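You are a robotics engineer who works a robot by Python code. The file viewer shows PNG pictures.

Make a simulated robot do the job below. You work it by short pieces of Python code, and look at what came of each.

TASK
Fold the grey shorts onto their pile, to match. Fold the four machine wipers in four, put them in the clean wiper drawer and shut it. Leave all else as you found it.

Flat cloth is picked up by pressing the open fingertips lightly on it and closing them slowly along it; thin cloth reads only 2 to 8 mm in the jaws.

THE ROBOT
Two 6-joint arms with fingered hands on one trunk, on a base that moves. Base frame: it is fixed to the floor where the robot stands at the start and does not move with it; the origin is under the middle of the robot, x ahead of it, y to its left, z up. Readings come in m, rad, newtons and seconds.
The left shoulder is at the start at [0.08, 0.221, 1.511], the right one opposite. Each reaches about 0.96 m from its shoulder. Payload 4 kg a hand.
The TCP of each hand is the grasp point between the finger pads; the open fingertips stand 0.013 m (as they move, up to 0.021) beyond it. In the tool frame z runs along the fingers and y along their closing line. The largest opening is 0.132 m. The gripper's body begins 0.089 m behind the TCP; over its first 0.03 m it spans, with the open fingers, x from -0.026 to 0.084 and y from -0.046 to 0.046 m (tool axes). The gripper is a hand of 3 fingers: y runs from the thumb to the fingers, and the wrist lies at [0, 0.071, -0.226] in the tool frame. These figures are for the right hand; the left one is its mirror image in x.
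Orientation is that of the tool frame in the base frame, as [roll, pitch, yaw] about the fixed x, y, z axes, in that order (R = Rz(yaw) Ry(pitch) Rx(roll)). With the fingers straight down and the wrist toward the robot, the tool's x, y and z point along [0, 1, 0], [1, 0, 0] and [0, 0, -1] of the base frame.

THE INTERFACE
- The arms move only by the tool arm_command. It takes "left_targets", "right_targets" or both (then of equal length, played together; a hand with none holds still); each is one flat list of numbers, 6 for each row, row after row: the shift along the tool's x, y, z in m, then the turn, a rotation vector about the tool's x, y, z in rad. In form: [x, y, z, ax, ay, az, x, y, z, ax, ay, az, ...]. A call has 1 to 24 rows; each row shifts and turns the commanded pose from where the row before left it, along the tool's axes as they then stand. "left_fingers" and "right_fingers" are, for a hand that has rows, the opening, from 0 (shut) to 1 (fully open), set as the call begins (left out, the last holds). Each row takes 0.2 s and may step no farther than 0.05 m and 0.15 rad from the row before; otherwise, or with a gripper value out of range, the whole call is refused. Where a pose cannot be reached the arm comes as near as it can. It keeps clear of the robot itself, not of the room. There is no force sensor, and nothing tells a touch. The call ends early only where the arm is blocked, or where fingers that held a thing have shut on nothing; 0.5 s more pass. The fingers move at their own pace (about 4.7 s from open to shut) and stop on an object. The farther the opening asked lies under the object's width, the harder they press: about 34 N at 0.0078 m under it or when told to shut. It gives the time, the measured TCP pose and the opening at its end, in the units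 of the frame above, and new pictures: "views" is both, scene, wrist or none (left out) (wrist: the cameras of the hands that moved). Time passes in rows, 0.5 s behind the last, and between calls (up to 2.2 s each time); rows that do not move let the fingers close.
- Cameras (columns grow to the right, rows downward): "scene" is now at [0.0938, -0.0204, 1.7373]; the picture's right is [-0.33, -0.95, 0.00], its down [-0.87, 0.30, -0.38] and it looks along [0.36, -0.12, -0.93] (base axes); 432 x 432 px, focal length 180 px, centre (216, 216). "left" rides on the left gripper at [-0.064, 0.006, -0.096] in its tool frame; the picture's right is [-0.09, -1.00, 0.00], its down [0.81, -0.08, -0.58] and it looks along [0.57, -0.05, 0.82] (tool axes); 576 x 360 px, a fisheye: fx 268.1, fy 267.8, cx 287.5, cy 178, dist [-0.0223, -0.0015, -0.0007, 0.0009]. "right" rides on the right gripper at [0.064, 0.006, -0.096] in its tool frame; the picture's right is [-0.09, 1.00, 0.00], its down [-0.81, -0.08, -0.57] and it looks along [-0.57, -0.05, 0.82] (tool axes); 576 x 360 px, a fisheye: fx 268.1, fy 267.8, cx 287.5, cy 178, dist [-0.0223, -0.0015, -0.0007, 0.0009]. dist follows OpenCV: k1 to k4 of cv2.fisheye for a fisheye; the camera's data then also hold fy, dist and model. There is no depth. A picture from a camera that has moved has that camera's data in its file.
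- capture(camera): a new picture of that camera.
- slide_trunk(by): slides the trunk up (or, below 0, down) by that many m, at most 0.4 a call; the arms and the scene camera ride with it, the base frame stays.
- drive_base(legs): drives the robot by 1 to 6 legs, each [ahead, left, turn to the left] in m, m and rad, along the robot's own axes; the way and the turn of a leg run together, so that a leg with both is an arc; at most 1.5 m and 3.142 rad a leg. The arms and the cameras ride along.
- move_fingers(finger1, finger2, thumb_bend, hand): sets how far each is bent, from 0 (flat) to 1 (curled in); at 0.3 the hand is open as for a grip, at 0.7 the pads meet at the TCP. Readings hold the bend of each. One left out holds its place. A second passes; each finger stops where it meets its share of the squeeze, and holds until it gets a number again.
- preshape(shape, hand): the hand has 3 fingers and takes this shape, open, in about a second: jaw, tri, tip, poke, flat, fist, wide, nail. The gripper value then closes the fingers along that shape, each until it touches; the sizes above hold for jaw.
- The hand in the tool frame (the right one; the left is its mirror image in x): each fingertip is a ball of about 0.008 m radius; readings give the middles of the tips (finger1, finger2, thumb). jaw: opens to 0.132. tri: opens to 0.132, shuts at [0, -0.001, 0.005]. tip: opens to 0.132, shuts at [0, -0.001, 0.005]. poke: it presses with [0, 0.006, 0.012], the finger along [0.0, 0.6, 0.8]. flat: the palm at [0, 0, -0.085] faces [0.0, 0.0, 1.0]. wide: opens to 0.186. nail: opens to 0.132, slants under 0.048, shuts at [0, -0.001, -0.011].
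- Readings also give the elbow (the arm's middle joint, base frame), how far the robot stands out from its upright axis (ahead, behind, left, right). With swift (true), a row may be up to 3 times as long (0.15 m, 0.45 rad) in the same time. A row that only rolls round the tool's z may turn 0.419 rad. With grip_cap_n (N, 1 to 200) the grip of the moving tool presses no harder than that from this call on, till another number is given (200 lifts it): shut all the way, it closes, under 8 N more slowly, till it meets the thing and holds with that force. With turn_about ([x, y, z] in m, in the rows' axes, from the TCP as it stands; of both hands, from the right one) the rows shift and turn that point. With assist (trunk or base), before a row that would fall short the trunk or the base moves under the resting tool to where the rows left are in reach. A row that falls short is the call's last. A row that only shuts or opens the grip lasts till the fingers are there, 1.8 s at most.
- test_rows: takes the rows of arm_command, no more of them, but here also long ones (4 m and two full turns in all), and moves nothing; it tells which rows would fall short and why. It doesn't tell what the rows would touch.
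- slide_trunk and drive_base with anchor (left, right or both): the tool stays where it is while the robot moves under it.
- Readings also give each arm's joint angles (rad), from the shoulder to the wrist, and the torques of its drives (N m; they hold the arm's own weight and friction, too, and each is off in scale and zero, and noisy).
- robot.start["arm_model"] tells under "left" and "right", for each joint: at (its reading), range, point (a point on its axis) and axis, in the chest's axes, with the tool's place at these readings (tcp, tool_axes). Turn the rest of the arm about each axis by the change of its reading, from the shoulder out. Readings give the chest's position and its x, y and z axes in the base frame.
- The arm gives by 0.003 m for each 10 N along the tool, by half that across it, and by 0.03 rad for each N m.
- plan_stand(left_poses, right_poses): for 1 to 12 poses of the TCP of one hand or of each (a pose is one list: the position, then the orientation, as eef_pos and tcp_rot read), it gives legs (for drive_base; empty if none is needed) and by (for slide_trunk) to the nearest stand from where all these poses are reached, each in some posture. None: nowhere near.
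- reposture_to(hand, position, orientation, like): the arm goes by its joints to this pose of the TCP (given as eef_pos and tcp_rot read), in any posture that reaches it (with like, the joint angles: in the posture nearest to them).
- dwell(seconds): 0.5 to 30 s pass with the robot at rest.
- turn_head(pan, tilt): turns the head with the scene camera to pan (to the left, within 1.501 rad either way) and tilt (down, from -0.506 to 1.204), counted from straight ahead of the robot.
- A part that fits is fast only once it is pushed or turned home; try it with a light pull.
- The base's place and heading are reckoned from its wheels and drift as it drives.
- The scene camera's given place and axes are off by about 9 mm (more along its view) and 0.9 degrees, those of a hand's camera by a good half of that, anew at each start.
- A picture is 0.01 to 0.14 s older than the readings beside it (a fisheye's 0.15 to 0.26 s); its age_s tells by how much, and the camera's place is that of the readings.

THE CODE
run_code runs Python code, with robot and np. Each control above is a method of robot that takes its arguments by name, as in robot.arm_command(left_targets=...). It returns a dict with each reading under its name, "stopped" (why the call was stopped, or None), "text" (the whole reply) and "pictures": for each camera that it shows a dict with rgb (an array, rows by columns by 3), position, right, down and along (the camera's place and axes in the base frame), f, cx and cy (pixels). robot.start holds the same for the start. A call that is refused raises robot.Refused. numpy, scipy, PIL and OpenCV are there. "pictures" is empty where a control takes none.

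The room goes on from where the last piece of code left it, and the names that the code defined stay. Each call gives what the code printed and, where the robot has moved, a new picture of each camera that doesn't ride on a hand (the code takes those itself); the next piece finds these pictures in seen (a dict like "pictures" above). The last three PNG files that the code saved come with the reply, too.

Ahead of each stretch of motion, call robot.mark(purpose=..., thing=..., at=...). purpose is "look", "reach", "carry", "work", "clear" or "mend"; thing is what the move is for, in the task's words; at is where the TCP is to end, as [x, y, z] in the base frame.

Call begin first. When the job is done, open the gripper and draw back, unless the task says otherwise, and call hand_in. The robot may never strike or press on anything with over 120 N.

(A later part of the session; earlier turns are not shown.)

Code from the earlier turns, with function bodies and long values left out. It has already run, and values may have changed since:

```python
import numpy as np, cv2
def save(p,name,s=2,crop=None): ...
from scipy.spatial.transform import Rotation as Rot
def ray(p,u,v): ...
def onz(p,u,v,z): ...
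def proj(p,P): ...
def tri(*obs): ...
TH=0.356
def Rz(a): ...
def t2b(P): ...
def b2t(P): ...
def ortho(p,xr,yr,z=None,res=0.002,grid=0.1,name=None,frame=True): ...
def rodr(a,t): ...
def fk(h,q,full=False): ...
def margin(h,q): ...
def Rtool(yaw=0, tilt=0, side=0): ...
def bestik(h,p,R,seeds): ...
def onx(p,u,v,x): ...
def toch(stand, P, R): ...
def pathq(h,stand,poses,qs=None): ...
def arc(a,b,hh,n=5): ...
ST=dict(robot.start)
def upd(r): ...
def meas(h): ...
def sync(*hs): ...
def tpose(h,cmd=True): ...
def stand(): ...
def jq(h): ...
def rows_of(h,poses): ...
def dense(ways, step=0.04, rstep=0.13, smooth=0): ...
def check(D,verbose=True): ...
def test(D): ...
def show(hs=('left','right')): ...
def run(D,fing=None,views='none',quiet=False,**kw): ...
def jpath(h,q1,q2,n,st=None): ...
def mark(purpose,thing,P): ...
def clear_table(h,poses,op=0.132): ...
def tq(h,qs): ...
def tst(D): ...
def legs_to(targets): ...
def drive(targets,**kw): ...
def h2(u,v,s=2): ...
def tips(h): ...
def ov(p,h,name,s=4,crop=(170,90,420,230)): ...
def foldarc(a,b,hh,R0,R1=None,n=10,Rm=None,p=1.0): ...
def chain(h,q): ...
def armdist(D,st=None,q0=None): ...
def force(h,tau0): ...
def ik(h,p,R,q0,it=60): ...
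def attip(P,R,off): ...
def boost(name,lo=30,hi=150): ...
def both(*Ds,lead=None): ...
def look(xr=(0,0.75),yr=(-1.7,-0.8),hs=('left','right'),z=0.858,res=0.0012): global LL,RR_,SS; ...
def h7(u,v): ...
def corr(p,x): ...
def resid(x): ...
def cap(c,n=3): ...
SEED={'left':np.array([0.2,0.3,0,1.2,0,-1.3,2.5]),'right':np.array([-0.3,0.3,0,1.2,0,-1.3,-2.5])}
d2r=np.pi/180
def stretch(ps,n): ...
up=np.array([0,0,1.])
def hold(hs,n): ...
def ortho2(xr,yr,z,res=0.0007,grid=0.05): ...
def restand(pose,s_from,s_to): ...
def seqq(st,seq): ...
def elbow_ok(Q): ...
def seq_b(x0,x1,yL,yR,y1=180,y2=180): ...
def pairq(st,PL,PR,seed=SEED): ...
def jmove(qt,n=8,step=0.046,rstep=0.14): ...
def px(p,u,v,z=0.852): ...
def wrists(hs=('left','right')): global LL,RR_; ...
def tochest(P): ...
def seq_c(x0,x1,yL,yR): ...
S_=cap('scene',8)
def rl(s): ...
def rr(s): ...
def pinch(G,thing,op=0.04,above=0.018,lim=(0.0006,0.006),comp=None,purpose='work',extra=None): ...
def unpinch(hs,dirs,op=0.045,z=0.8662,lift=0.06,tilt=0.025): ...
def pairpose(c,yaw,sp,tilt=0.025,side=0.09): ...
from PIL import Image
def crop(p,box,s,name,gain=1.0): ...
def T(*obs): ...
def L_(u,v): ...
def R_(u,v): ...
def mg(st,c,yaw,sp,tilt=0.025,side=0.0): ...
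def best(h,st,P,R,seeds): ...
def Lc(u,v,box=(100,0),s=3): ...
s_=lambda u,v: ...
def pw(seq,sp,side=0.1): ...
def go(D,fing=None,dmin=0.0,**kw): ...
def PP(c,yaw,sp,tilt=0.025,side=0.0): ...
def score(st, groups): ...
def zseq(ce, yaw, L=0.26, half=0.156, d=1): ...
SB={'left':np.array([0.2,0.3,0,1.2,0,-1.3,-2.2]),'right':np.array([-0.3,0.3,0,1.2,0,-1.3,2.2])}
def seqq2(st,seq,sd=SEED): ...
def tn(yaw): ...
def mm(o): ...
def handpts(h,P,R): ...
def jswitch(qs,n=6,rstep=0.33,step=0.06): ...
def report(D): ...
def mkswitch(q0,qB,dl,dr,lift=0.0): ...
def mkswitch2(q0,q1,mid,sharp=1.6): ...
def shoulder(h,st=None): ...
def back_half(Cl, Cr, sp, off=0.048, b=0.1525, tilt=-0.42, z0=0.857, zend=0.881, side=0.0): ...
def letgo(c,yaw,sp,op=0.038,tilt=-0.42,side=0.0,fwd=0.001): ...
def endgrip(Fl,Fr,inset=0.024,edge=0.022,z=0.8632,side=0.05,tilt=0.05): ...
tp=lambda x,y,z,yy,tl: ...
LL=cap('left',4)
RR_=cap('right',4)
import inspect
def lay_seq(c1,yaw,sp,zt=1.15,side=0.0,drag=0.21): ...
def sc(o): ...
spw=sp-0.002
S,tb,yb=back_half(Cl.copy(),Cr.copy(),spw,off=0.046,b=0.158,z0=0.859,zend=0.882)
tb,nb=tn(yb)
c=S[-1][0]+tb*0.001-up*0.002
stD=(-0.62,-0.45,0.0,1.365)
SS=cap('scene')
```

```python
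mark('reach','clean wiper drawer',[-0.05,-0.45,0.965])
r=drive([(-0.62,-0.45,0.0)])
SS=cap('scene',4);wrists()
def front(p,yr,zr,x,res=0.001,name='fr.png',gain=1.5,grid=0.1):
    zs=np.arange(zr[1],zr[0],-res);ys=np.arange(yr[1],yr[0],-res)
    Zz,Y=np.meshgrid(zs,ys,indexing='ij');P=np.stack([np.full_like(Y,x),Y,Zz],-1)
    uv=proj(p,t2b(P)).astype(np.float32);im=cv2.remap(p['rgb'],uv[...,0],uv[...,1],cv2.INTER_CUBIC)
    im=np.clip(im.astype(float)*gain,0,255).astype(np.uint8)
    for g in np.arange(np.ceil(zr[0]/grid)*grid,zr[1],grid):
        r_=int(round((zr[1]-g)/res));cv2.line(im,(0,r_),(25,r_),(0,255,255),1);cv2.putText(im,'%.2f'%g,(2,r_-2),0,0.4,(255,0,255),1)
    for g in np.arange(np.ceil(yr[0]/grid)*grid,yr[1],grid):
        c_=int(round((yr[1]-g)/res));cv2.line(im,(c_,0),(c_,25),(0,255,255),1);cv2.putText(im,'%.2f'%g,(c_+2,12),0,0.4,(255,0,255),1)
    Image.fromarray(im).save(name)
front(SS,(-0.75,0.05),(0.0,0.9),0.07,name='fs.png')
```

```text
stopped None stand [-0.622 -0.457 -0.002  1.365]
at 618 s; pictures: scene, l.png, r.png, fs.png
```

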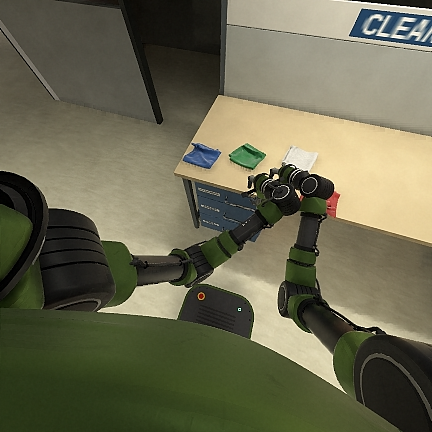

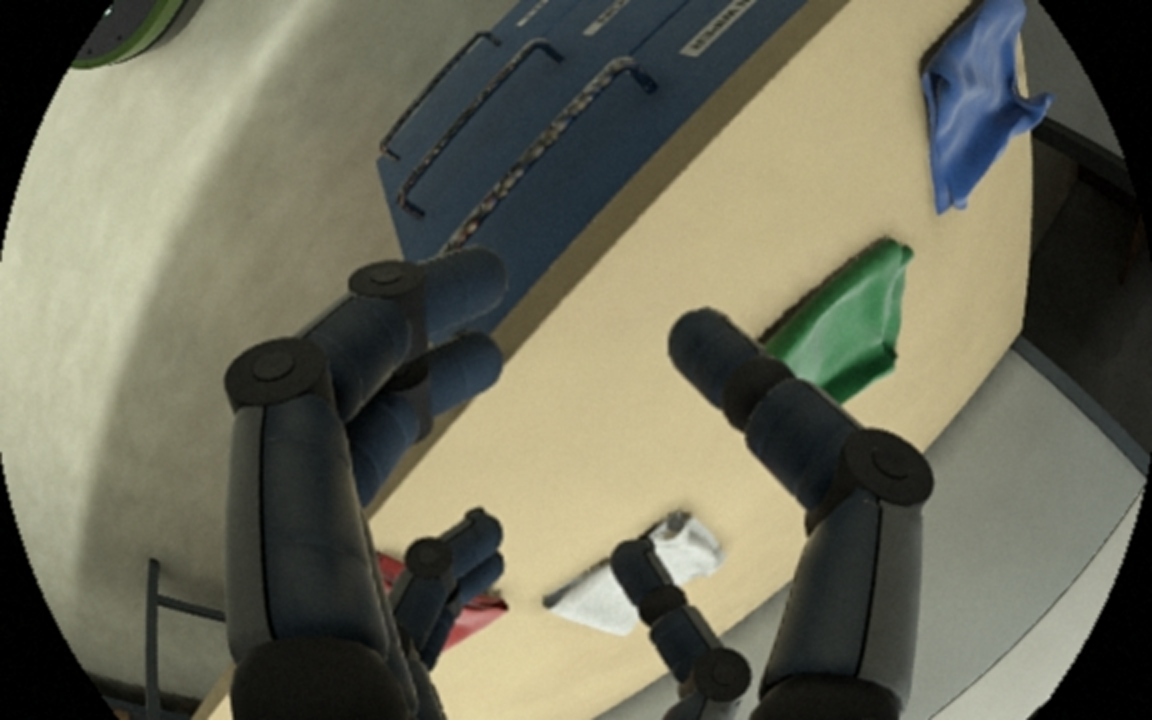

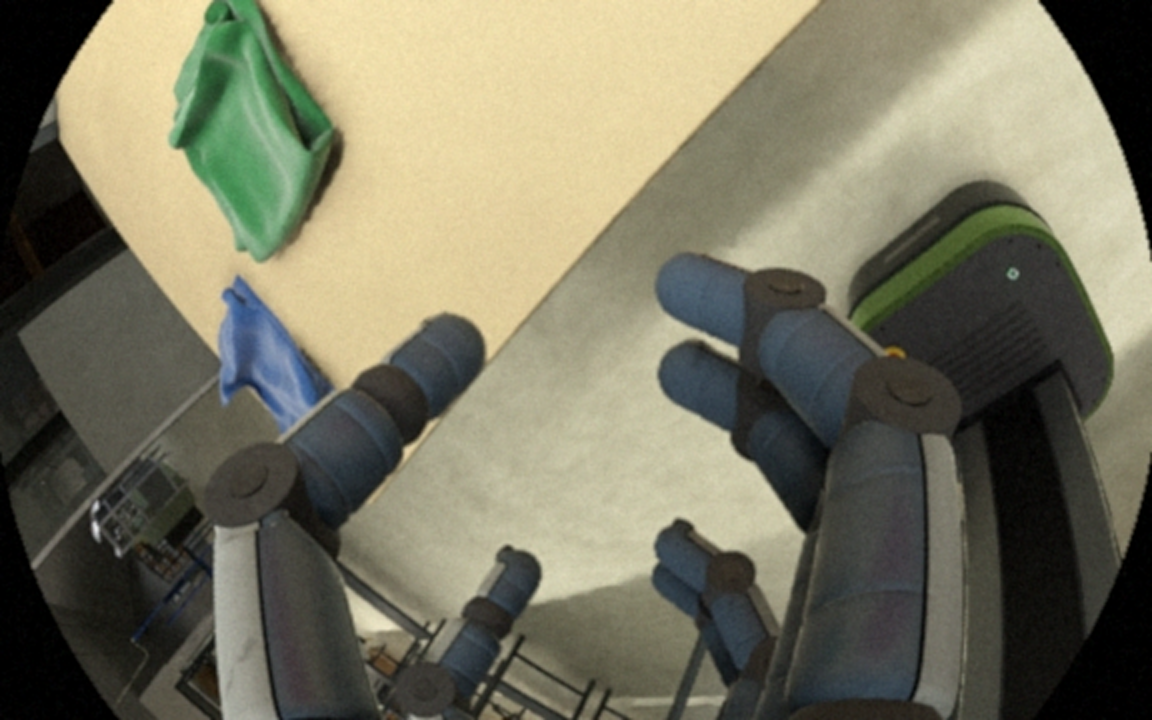

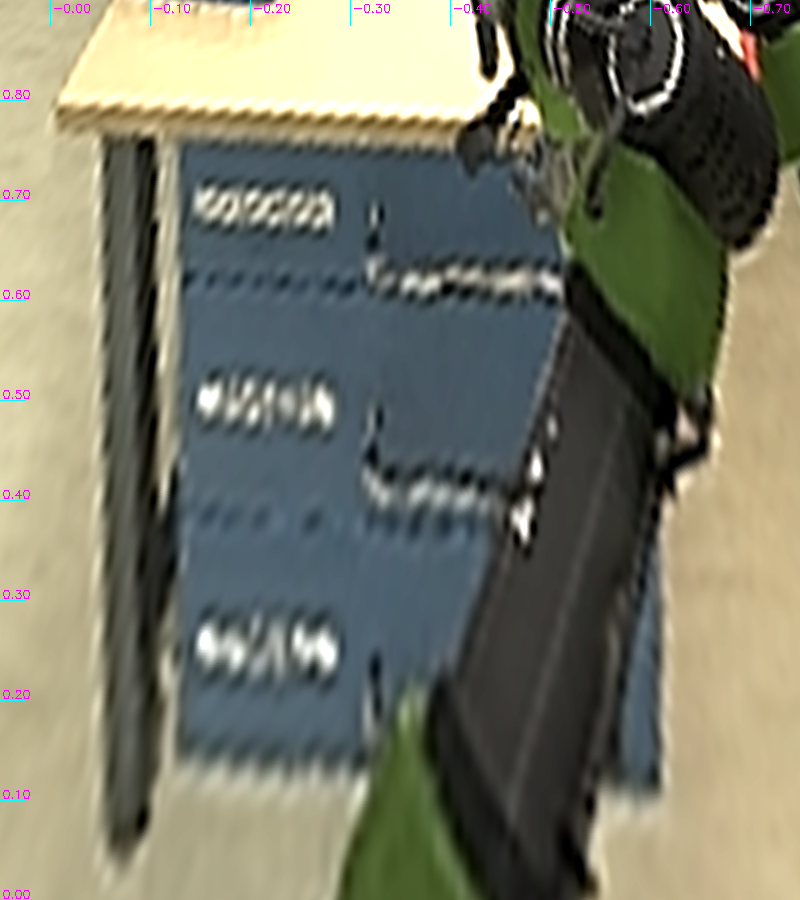

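```python
L8=cap('left',8)
front(L8,(-0.68,-0.08),(0.1,0.82),0.07,res=0.0008,name='fl.png',gain=2.5)
front(L8,(-0.33,-0.1),(0.64,0.76),0.07,res=0.00025,name='fl2.png',gain=2.5,grid=0.05)
```

```text
at 618 s; pictures: fl.png, fl2.png
```

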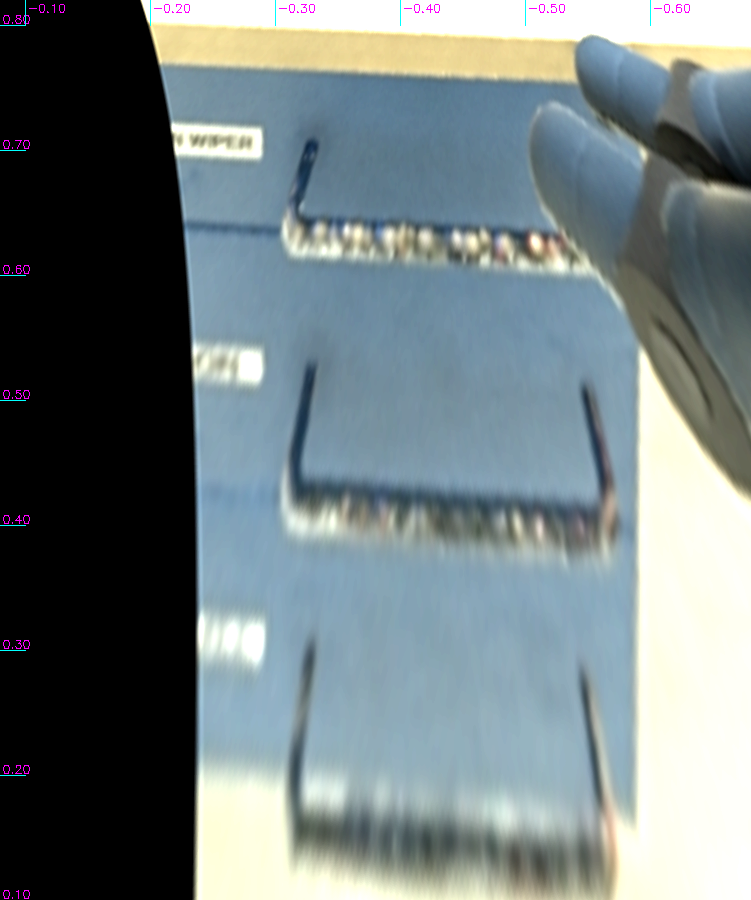

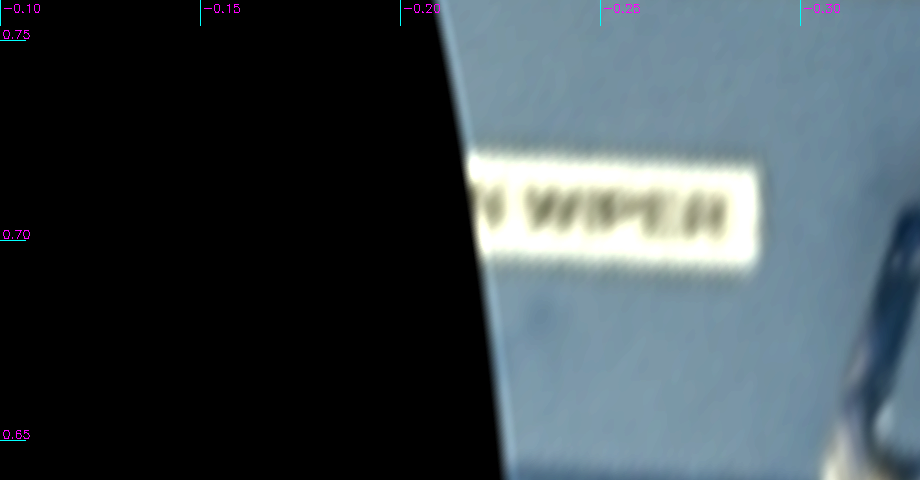

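```python
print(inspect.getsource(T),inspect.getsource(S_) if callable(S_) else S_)
led=T(R_(1013,273),(SS,240,309)) if True else None
print('led',led)
zb_=led[0][2]
for nm,uv in {'col corner':(1062,365),'col other':(958,428),'base corner':(1030,232)}.items(): print(nm,np.round(px(RR_,*uv,zb_)-np.array([stand()[0],stand()[1],0]),3))
st=stand()
def q1h(h,st,poses,sd):
    out=[]
    for P,R in poses:
        q,e=ik(h,*toch(st,P,R),sd,100);sd=q
        out.append((round(float(margin(h,q)),2) if e<2e-3 else None,q.round(2).tolist()))
    return out
for lab,yw_,tl,sd in [('fingers up',0,1.25,np.array([-0.3,0.3,0,1.2,0,-1.3,0])),('thumb up',180,-1.25,SEED['right']),('thumb up',180,-1.0,SEED['right'])]:
    for st_ in [st,(st[0],st[1],st[2],1.25)]:
        print(lab,tl,st_[3])
        for o in q1h('right',st_,[([x,-0.44,0.70],Rtool(yw_*d2r,tl)) for x in (0.045,-0.1,-0.2,-0.3)],sd): print('   ',o)
```

```text
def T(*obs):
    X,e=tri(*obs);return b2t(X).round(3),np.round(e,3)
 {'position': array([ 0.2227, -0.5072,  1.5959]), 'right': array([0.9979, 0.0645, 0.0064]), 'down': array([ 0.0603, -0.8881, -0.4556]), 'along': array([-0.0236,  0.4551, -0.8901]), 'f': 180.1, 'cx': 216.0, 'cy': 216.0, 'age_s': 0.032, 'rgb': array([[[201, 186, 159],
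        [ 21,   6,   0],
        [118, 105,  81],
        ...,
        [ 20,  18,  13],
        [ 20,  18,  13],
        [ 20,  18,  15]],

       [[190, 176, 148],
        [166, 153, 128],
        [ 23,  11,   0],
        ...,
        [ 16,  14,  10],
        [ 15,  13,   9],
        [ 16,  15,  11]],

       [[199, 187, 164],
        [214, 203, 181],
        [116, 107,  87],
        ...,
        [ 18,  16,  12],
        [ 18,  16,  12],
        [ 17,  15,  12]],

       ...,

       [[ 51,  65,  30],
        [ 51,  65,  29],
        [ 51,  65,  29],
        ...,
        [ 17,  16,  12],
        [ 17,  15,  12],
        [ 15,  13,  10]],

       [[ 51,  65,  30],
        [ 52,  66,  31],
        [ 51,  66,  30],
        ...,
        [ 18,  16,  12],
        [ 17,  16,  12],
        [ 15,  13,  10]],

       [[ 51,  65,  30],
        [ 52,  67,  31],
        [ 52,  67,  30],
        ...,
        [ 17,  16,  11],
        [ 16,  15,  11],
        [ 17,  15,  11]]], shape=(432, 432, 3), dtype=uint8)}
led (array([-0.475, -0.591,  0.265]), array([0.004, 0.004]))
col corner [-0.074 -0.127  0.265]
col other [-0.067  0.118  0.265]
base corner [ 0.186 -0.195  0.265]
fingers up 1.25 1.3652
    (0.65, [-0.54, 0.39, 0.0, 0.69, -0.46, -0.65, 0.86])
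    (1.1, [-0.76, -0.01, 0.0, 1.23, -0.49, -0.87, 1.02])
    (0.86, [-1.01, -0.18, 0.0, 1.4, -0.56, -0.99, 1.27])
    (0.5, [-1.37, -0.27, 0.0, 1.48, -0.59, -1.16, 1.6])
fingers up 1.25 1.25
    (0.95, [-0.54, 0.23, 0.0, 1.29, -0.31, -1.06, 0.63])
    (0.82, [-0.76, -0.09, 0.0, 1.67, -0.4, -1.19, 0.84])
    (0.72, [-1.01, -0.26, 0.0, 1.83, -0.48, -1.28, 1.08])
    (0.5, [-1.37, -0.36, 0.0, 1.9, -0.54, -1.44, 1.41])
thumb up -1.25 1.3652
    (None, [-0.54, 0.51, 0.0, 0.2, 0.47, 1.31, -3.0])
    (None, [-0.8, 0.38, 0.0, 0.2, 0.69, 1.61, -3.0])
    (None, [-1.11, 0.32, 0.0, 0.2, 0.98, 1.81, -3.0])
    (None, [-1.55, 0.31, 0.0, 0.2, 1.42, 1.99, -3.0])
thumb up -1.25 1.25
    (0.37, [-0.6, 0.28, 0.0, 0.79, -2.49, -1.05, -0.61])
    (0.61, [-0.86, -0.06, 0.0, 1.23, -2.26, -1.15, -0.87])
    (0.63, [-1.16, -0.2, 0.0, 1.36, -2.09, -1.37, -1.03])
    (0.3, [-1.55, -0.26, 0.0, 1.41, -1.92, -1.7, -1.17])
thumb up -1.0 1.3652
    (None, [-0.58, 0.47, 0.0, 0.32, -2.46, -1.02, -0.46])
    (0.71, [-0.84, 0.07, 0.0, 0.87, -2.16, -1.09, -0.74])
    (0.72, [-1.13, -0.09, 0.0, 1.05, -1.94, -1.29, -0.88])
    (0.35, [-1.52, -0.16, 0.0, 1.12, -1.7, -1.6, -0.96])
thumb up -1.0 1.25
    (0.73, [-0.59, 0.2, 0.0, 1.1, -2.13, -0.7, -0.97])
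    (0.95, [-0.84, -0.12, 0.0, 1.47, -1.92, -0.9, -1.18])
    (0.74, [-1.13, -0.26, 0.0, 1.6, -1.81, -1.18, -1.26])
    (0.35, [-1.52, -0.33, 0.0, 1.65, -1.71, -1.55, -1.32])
at 618 s; pictures: none, as the robot has not moved
```

```python
def envclear(h,P,R,q=None,op=0.05):
    s=1 if h=='right' else -1
    pts=[([0,op/2+0.008,0.005],0.009),([0,-op/2-0.008,0.005],0.009),([0,0.06,-0.05],0.025),([0,-0.06,-0.05],0.02),([s*0.075,0.006,-0.1],0.028),([0,0,-0.11],0.047),([0,0.04,-0.17],0.055),([0,0.071,-0.226],0.065)]
    X=np.array([p for p,_ in pts])@R.T+P;rad=np.array([r for _,r in pts])
    def box(lo,hi): return (np.linalg.norm(np.maximum(0,np.maximum(np.array(lo)-X,X-np.array(hi))),axis=1)-rad).min()
    return box([0.02,-2.1,0.815],[0.77,-0.02,0.851]),box([0.07,-0.6,0.18],[0.6,-0.12,0.82])
Rh=Rtool(0,1.25);Ph=np.array([0.04,-0.44,0.70])
Ppre=Ph-Rh[:,2]*0.10
st=stand()
qpre,e=ik('right',*toch(st,Ppre,Rh),np.array([-0.7,0,0,1.2,-0.5,-0.9,1.0]),100)
qm,e2=ik('right',*toch(st,[-0.13,-0.56,0.93],Rtool(290*d2r,0.2)),np.array([-0.4,0.2,0,1.7,0.3,-1.3,1.8]),100)
print(qpre.round(2),e,qm.round(2),e2,jq('right').round(2))
q0=jq('right')
for lab,qs in {'direct':[q0,qpre]}.items():
    W=sum([jpath('right',a,b,10) for a,b in zip(qs[:-1],qs[1:])],[])
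    for P,R in W: print(P.round(3),R[:,2].round(2),np.round(envclear('right',P,R),3))
```

```text
[-0.68  0.05  0.    1.26 -0.43 -0.91  0.87] 6.591124276905308e-05 [-0.22  0.23  0.    1.92  0.6  -2.01  1.77] 0.04728042053973213 [-0.09  0.21  0.    1.88  0.61 -1.14  2.58]
[ 0.008 -0.537  0.929] [ 0.33  0.11 -0.94] [0.061 0.112]
[ 0.008 -0.54   0.894] [ 0.37 -0.05 -0.93] [0.034 0.077]
[ 0.007 -0.541  0.865] [ 0.43 -0.19 -0.88] [0.001 0.053]
[ 0.005 -0.54   0.841] [ 0.5  -0.3  -0.81] [-0.007  0.045]
[ 0.002 -0.534  0.821] [ 0.59 -0.37 -0.71] [0.005 0.051]
[-0.002 -0.524  0.803] [ 0.69 -0.39 -0.61] [0.01 0.06]
[-0.009 -0.509  0.787] [ 0.78 -0.36 -0.51] [0.013 0.062]
[-0.019 -0.489  0.771] [ 0.87 -0.28 -0.42] [0.024 0.068]
[-0.034 -0.465  0.753] [ 0.92 -0.15 -0.35] [0.043 0.081]
[-0.055 -0.44   0.732] [ 0.95  0.   -0.32] [0.071 0.101]
at 618 s; pictures: none, as the robot has not moved
```

```python
W=jpath('right',q0,qpre,12);ss=np.linspace(0,1,13)[1:]
W=[(P+np.array([-0.10*np.sin(np.pi*s**0.8),0,0.0]),R) for (P,R),s in zip(W,ss)]
PLc,RLc=tpose('left');PLe=np.array([-0.08,-0.25,0.975])
WL=[(PLc+(PLe-PLc)*min(1,s*1.8),RLc) for s in ss]
D=dense({'left':WL,'right':W},step=0.045,rstep=0.14,smooth=1)
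print(np.min([envclear('right',*p) for p in D['right']],axis=0));report(D);print(armdist(D).round(2))
mark('reach','clean wiper drawer',Ph)
r=go(D,dmin=0.09,fing={'right':0.05})
L1_=LL;wrists();LL8=cap('left',8);front(LL8,(-0.62,-0.08),(0.25,0.82),0.07,res=0.0006,name='fl.png',gain=2.2)
```

```text
[0.0644 0.1008]
rows 20 lowest 0.694 hand gap 0.096 armdist 0.106
[0.11 0.11 0.12 0.13 0.15 0.16 0.18 0.19 0.2  0.21 0.22 0.22 0.23 0.23
 0.23 0.24 0.25 0.25 0.26 0.26]
left 20 rows, min margin 0.407 at 0, max dq 0.07 end q [-0.31  0.02  0.    2.14 -0.85 -1.39 -2.34]
right 20 rows, min margin 0.500 at 0, max dq 0.09 end q [-0.68  0.05  0.    1.26 -0.43 -0.91  0.87]
every row is in reach armdist 0.106
left at [-0.0802 -0.2498  0.9748] err mm [-0.2  0.2 -0.2] rot err 0.000 open 0.0398 bend [0.59, 0.58, 0.58]
right at [-0.0538 -0.4402  0.7314] err mm [ 1.1 -0.3 -0.2] rot err 0.004 open 0.0503 bend [0.55, 0.55, 0.55]
at 623 s; pictures: scene, l.png, r.png, fl.png
```

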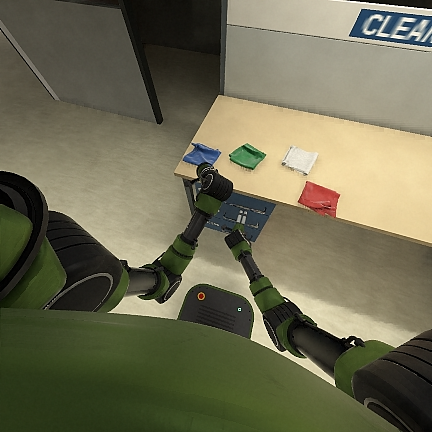

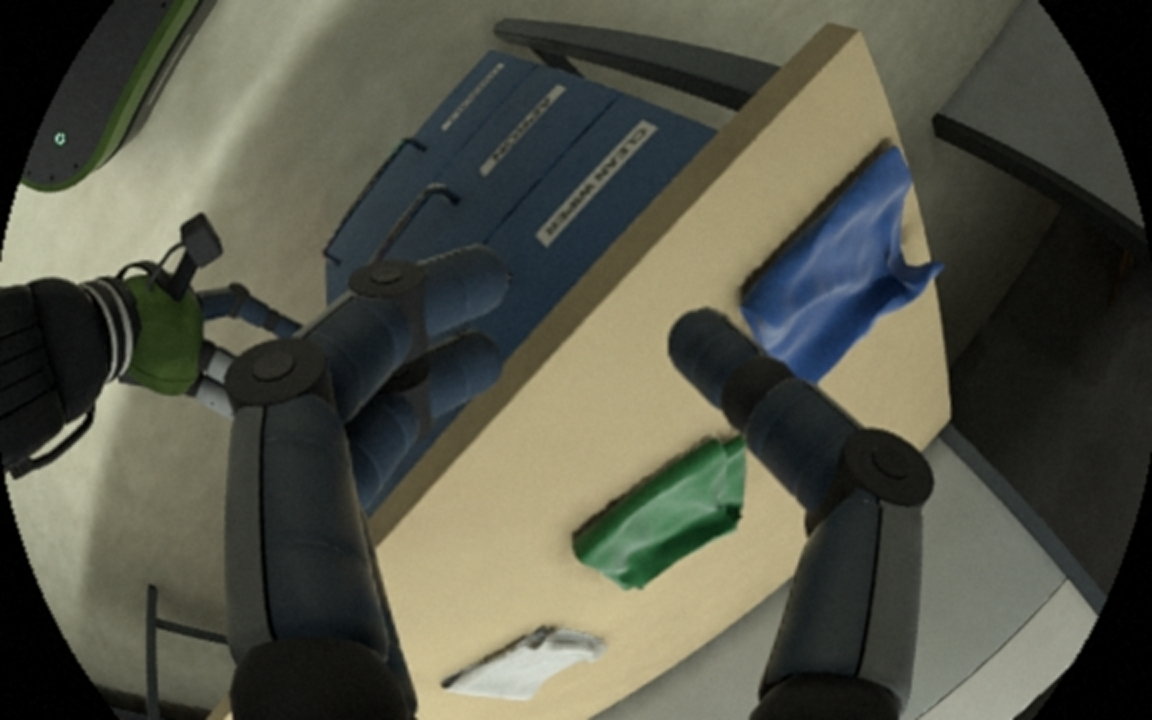

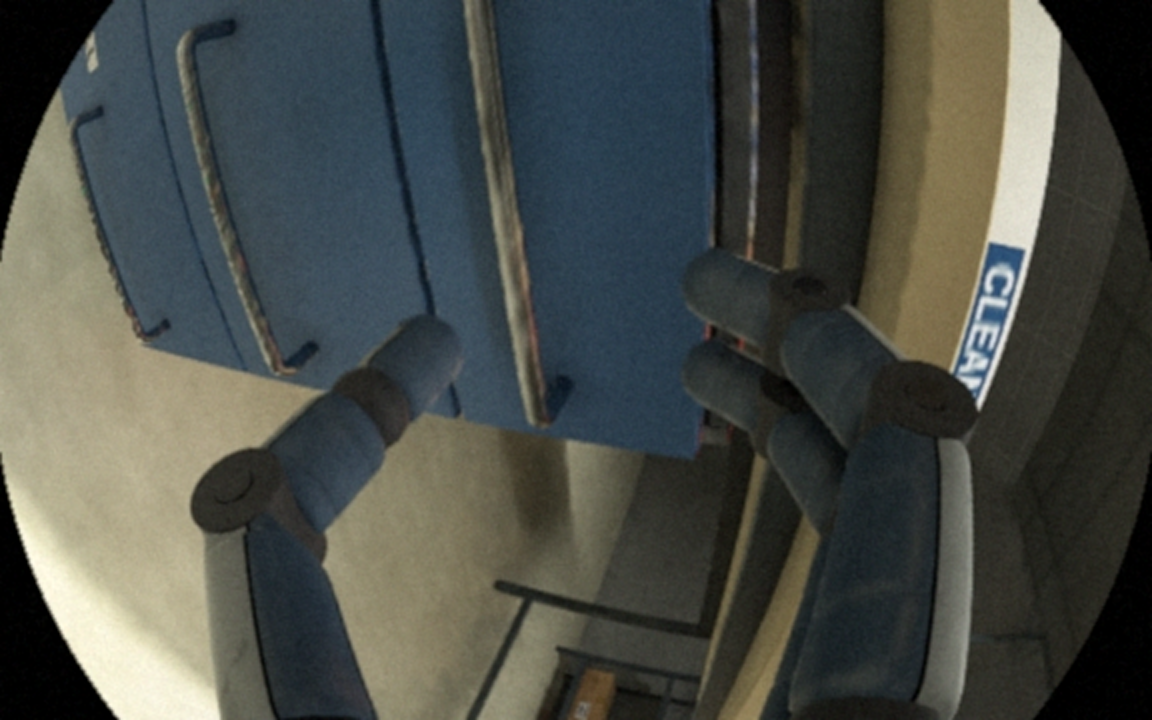

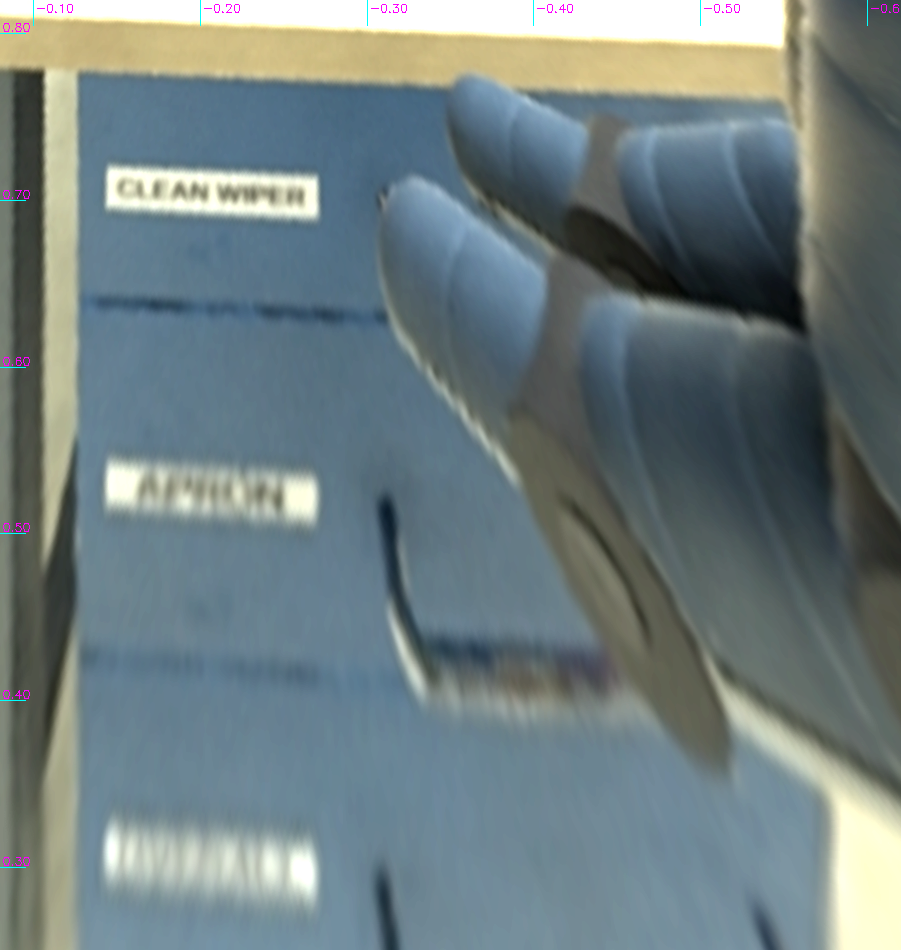

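```python
A_=lambda u,v:(L1_,*h2(u,v))
print('label corner',T(A_(681,51),L_(537,236)),T(A_(696,57),L_(548,246)))
print('mid left post',T(A_(559,57),L_(456,200),R_(232,27)))
print('mid right post',T(A_(420,214),R_(312,349)))
print('mid right corner',T(A_(401,199),R_(281,370)))
print('mid left corner',T(A_(540,43),L_(432,189),R_(186,42)))
# top bar as the meeting of two planes of sight
def plane(p,uvs):
    o,d1=ray(p,*h2(*uvs[0]));_,d2=ray(p,*h2(*uvs[1]));o=b2t(o);n_=np.cross(d1@Rz(TH),d2@Rz(TH));n_/=np.linalg.norm(n_);return n_,n_@o
n1,k1=plane(L1_,[(600,79),(460,238)]);n2,k2=plane(RR_,[(479,10),(533,400)])
for y in (-0.33,-0.44,-0.54):
    print(y,np.linalg.solve(np.array([n1,n2,[0,1,0]]),[k1,k2,y]).round(4))
for x in (0.07,0.08,0.09): print(x,'post',onx(RR_,*h2(562,385),x).round(3),'top right',onx(RR_,*h2(695,458),x).round(3),'bottom right',onx(RR_,*h2(458,416),x).round(3))
```

```text
label corner (array([ 0.089, -0.274,  0.663]), array([0., 0.])) (array([ 0.093, -0.273,  0.679]), array([0., 0.]))
mid left post (array([ 0.088, -0.318,  0.467]), array([0.002, 0.   , 0.002]))
mid right post (array([ 0.079, -0.56 ,  0.468]), array([0.003, 0.003]))
mid right corner (array([ 0.05 , -0.558,  0.461]), array([0.004, 0.004]))
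mid left corner (array([ 0.057, -0.321,  0.462]), array([0.005, 0.003, 0.004]))
-0.33 [ 0.0509 -0.33    0.6662]
-0.44 [ 0.0503 -0.44    0.6641]
-0.54 [ 0.0498 -0.54    0.6621]
0.07 post [ 0.07  -0.557  0.671] top right [ 0.07  -0.599  0.746] bottom right [ 0.07  -0.595  0.594]
0.08 post [ 0.08  -0.566  0.666] top right [ 0.08  -0.61   0.745] bottom right [ 0.08  -0.605  0.586]
0.09 post [ 0.09  -0.574  0.662] top right [ 0.09  -0.62   0.744] bottom right [ 0.09  -0.616  0.578]
at 623 s; pictures: none, as the robot has not moved
```

```python
Ph=np.array([0.053,-0.44,0.663])
D=dense({'right':[(Ph-Rh[:,2]*0.045,Rh),(Ph,Rh)]},step=[0.03,0.016])
mark('reach','clean wiper drawer',Ph);check(D);print(tst(D))
r=run(D,fing={'right':0.04})
R0_=RR_;wrists(('right',))
```

```text
right 6 rows, min margin -0.049 at 5, max dq 0.35 end q [-0.53  0.63  0.    0.2  -0.81 -0.37  1.23]
right hand would fall short: row 6 (row 6: the arm is stretched; short by 0.015 m and 0.0 rad; the last pose is in reach with the trunk moved by -0.1 m; with assist the r
STOP None time_s: 625.5
left_eef_pos: [0.2789, -0.1348, 0.9747]
left_tcp_rot: [-2.721, -0.029, -0.54]
left_opening: 0.0398
left_shape: jaw
left_bend: [0.59, 0.58, 0.58]
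left_fingertips: [[-0.0123, 0.0271, 0.005], [0.0112, 0.027, 0.0049], [0.0006, -0.0289, 0.0036]]
left_joint angles: [-0.319, 0.033, 0.0, 2.14, -0.862, -1.403, -2.339]
left_joint torques: [-1.22, 7.17, 1.86, 9.17, -0.47, 0.34, -0.24]
left_elbow: [-0.112, -0.279, 0.991]
right_eef_pos: [0.4578, -0.2706, 0.6672]
right_tcp_rot: [1.894, 0.0, 1.927]
right_opening: 0.0401
right_shape: jaw
right_bend: [0.58, 0.58, 0.58]
right_fingertips: [[0.0122,
right at [ 0.0403 -0.4392  0.6672] err mm [-12.7   0.8   4.2] rot err 0.002 open 0.0401 bend [0.58, 0.58, 0.58]
at 626 s; pictures: scene, r.png
```

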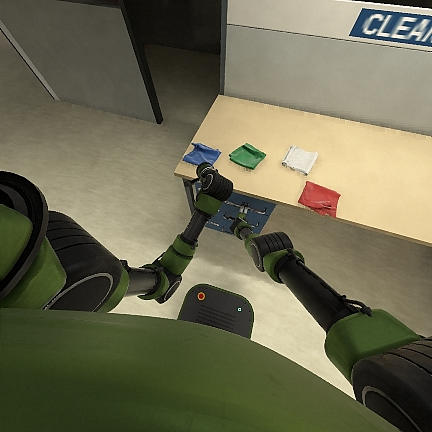

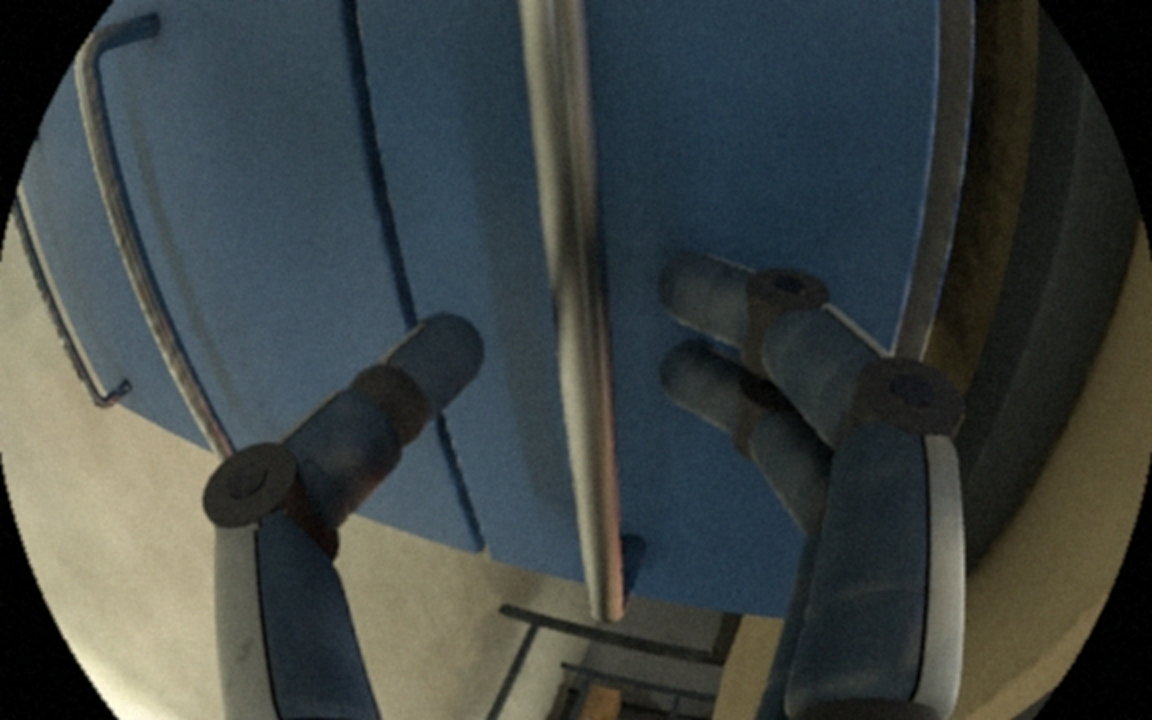

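```python
B_=lambda u,v:(R0_,*h2(u,v))
print('right corner',T(B_(540,421),R_(608,612)),'post',T(B_(562,383),R_(632,545)))
print('mid left post',T(B_(232,27),R_(155,27)))
st2=(stand()[0],stand()[1],stand()[2],1.265)
print([o[0] for o in q1h('right',st2,[([x,-0.44,0.663],Rh) for x in (0.056,-0.1,-0.2,-0.3,-0.34)],jq('right')+np.array([0,-0.3,0,0.7,0,-0.3,0]))],q1h('left',st2,[tpose('left')],jq('left')))
r=upd(robot.slide_trunk(by=-0.10,anchor='both'));print(r['stopped']);sync();print(stand(),tpose('left')[0],tpose('right')[0],jq('right').round(2))
R1_=RR_;wrists(('right',))
```

```text
right corner (array([ 0.039, -0.557,  0.668]), array([0.001, 0.001])) post (array([ 0.072, -0.558,  0.669]), array([0.001, 0.001]))
mid left post (array([ 0.078, -0.324,  0.48 ]), array([0.001, 0.001]))
[1.0, 0.96, 0.86, 0.5, 0.33] [(0.29, [-0.31, 0.2, 0.0, 2.28, -0.84, -1.6, -2.58])]
None
(np.float64(-0.621898947239073), np.float64(-0.4567925124418445), -0.0020000000000000018, 1.363) [-0.0802 -0.2496  0.9749] [ 0.04   -0.4392  0.6671] [-0.54  0.65  0.    0.08 -0.87 -0.36  1.31]
at 627 s; pictures: scene, r.png
```

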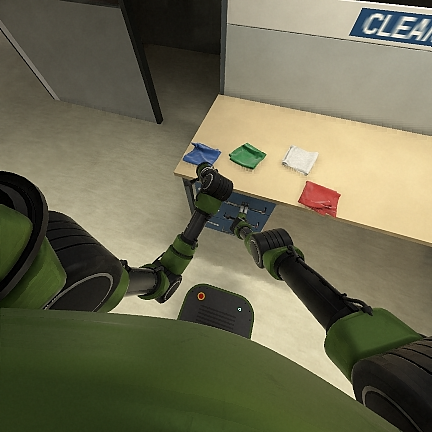

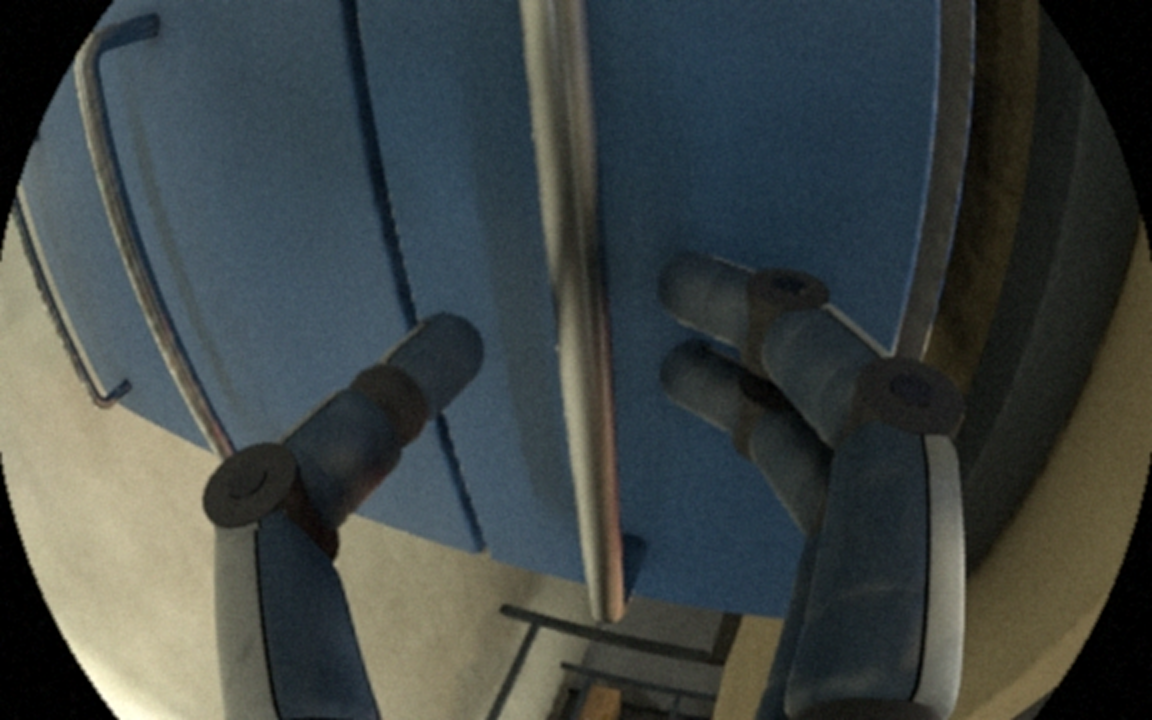

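```python
print([l for l in r['text'].split('\n') if not l.startswith(('left_','right_'))])
n3,k3=plane(RR_,[(552,10),(604,590)])
for y in (-0.38,-0.44,-0.54):
    print(y,np.linalg.solve(np.array([n3,n2,[0,1,0]]),[k3,k2,y]).round(4),np.linalg.solve(np.array([n3,n1,[0,1,0]]),[k3,k1,y]).round(4))
```

```text
['time_s: 626.6', 'right hand out of reach, approached as far as the arm can: row 1', 'trunk travel left (down, up): [-0.615, 0.225]', 'robot x, y, heading: [-0.1567, -0.5179, 0.354]', 'stands out: [0.69, 0.29, 0.31, 0.32]', 'chest position: [-0.1576, -0.5134, 1.363]', 'chest axes: [[0.9379, 0.3468, -0.0023], [-0.3468, 0.9379, -0.0005], [0.002, 0.0013, 1.0]]', 'head pan, tilt: [0.298, 1.101]']
-0.38 [ 0.0522 -0.38    0.6644] [ 0.0508 -0.38    0.6649]
-0.44 [ 0.0489 -0.44    0.6648] [ 0.0502 -0.44    0.6643]
-0.54 [ 0.0435 -0.54    0.6655] [ 0.0493 -0.54    0.6633]
at 627 s; pictures: none, as the robot has not moved
```

```python
Ph=np.array([0.054,-0.44,0.6635])
mark('reach','clean wiper drawer',Ph)
D={'right':[(Ph-Rh[:,2]*0.03,Rh)]};t_=tst(D);print(t_)
if t_.startswith('every'):
    r=run(D)
    r=upd(robot.slide_trunk(by=-0.085,anchor='both'));print(r['stopped']);sync();print(stand(),tpose('left')[0],tpose('right')[0],jq('right').round(2))
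    D=dense({'right':[(Ph,Rh)]},step=0.012);t_=tst(D);print(t_)
    if t_.startswith('every') and check(D): r=run(D)
wrists(('right',))
```

```text
right hand would fall short: row 1 (row 1: joint 3 at its end (1 is at the shoulder); short by 0.015 m and 0.0 rad; another posture of the arm reaches the last pose; with
at 627 s; pictures: scene, r.png
```

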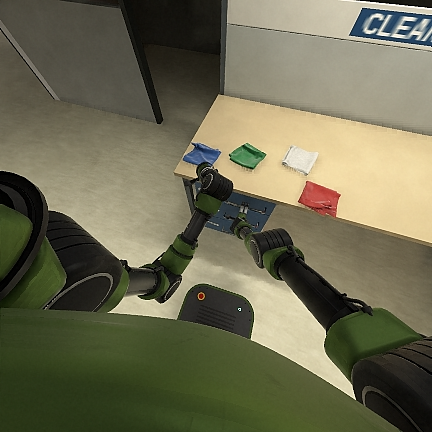

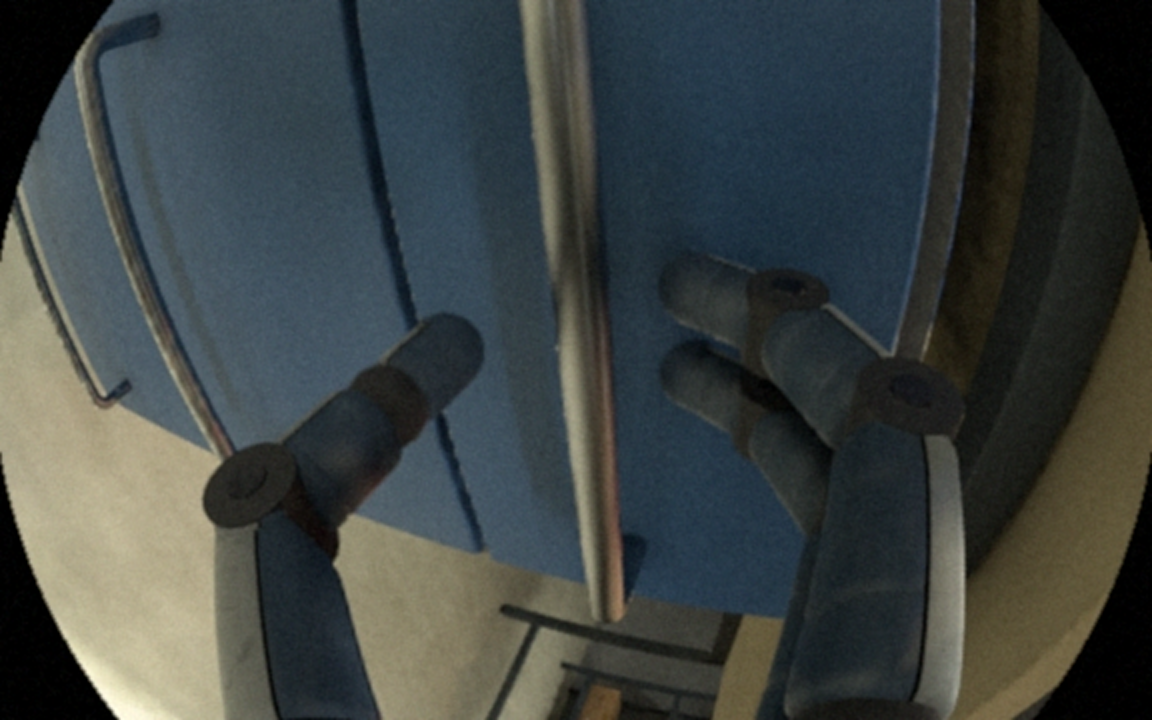

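```python
Pb=Ph-Rh[:,2]*0.04
qb,e=ik('right',*toch(stand(),Pb,Rh),np.array([-0.55,0.4,0,0.7,-0.5,-0.65,0.9]),100);print(qb.round(3),e,jq('right').round(3))
for P,R in jpath('right',jq('right'),qb,8): print(P.round(4),Rot.from_matrix(Rh.T@R).as_rotvec().round(3))
print(robot.test_rows(right_targets=rows_of('right',[(Pb,Rh)])[0])['text'][:900])
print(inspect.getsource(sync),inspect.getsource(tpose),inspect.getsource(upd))
```

```text
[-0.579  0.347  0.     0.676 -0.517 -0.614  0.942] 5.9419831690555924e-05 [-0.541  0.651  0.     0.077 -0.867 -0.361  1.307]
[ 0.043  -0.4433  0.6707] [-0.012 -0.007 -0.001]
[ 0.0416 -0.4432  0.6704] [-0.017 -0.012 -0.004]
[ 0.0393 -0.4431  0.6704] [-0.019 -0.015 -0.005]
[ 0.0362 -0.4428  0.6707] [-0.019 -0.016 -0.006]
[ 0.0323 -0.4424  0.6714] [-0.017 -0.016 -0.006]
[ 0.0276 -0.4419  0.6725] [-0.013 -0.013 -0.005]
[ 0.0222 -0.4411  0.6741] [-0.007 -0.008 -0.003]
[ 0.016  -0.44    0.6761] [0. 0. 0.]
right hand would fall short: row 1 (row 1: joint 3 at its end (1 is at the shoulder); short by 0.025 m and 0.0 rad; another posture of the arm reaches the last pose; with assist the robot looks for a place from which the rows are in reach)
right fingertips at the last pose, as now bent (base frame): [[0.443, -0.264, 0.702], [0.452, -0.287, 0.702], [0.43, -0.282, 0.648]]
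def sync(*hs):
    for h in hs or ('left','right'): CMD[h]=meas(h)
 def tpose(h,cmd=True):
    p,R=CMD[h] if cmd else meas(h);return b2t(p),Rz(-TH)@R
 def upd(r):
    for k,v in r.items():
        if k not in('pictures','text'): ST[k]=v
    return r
at 627 s; pictures: scene
```

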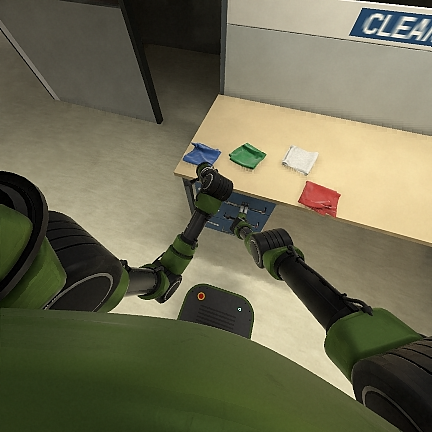

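```python
mark('mend','clean wiper drawer',Pb)
r=upd(robot.reposture_to(hand='right',position=[float(v) for v in t2b(Pb)],orientation=[float(v) for v in Rot.from_matrix(Rz(TH)@Rh).as_euler('xyz')],like=[float(v) for v in qb]));sync()
print(r['stopped'],tpose('right')[0],jq('right').round(2),stand())
if jq('right')[3]>0.4:
    mark('reach','clean wiper drawer',Ph)
    r=upd(robot.slide_trunk(by=-0.085,anchor='both'));print(r['stopped']);sync();print(stand(),tpose('left')[0],tpose('right')[0],jq('right').round(2))
    D=dense({'right':[(Ph,Rh)]},step=0.014);t_=tst(D);print(t_)
    if t_.startswith('every') and check(D): r=run(D)
wrists(('right',))
```

```text
None [ 0.0166 -0.4397  0.6763] [-0.57  0.33  0.    0.71 -0.5  -0.62  0.91] (np.float64(-0.621898947239073), np.float64(-0.4567925124418445), -0.0020000000000000018, 1.362)
None
(np.float64(-0.621898947239073), np.float64(-0.4567925124418445), -0.0020000000000000018, 1.2787) [-0.0801 -0.2495  0.9756] [ 0.016  -0.4398  0.6767] [-0.57  0.18  0.    1.2  -0.35 -0.94  0.71]
every row is in reach
right 3 rows, min margin 0.939 at 2, max dq 0.08 end q [-0.53  0.31  0.    0.97 -0.37 -0.83  0.72]
right at [ 0.0549 -0.4407  0.6633] err mm [ 0.9 -0.7 -0.2] rot err 0.004 open 0.0401 bend [0.58, 0.58, 0.58]
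at 631 s; pictures: scene, r.png
```

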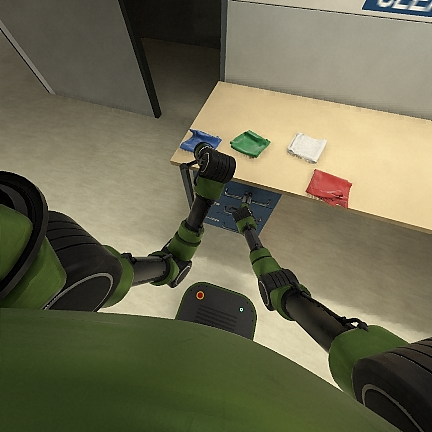

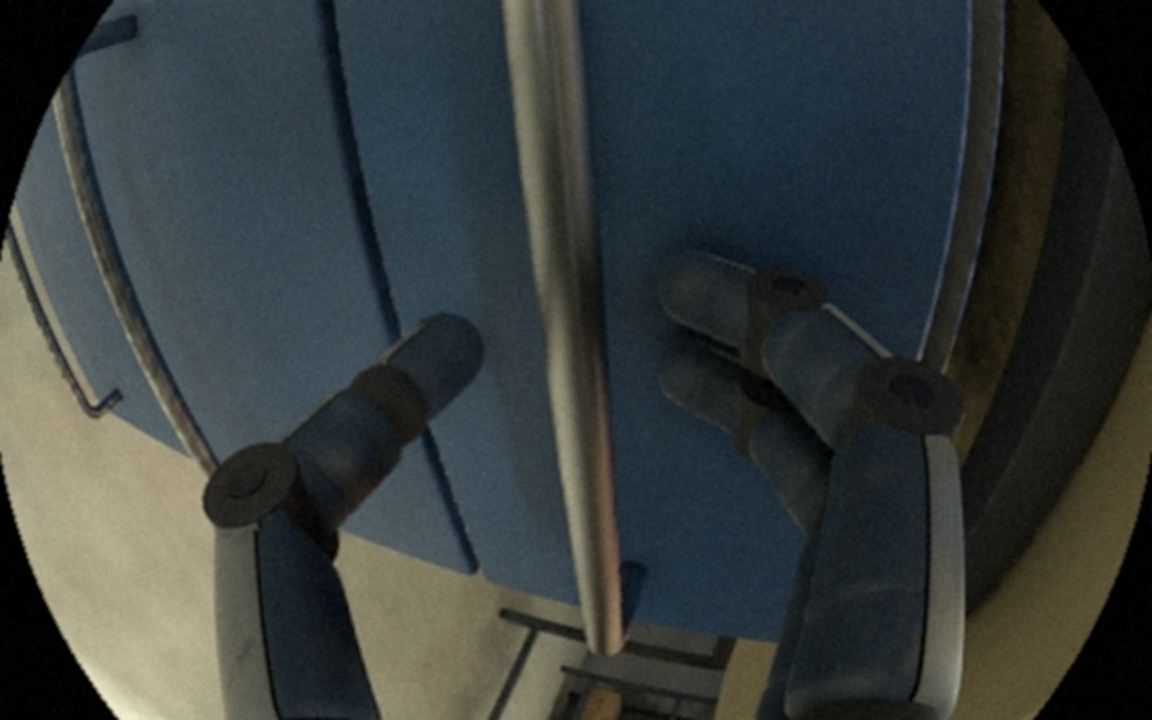

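```python
mark('work','clean wiper drawer',Ph+np.array([-0.33,0.006,0]))
r=run({'right':[(Ph,Rh)]*6},fing={'right':0.0})
pd=np.array([-1,0.02,0]);pd/=np.linalg.norm(pd)
if not r.get('bad'):
    D={'right':[(Ph+pd*s,Rh) for s in (0.004,0.009,0.016,0.025,0.036,0.048)]}
    r=run(D)
wrists()
```

```text
right at [ 0.0555 -0.4409  0.6613] err mm [ 1.5 -0.9 -2.2] rot err 0.004 open 0.0 bend [0.73, 0.73, 0.72]
right at [ 0.0091 -0.4397  0.6615] err mm [ 3.1 -0.7 -2. ] rot err 0.006 open 0.0 bend [0.73, 0.73, 0.71]
at 636 s; pictures: scene, l.png, r.png
```

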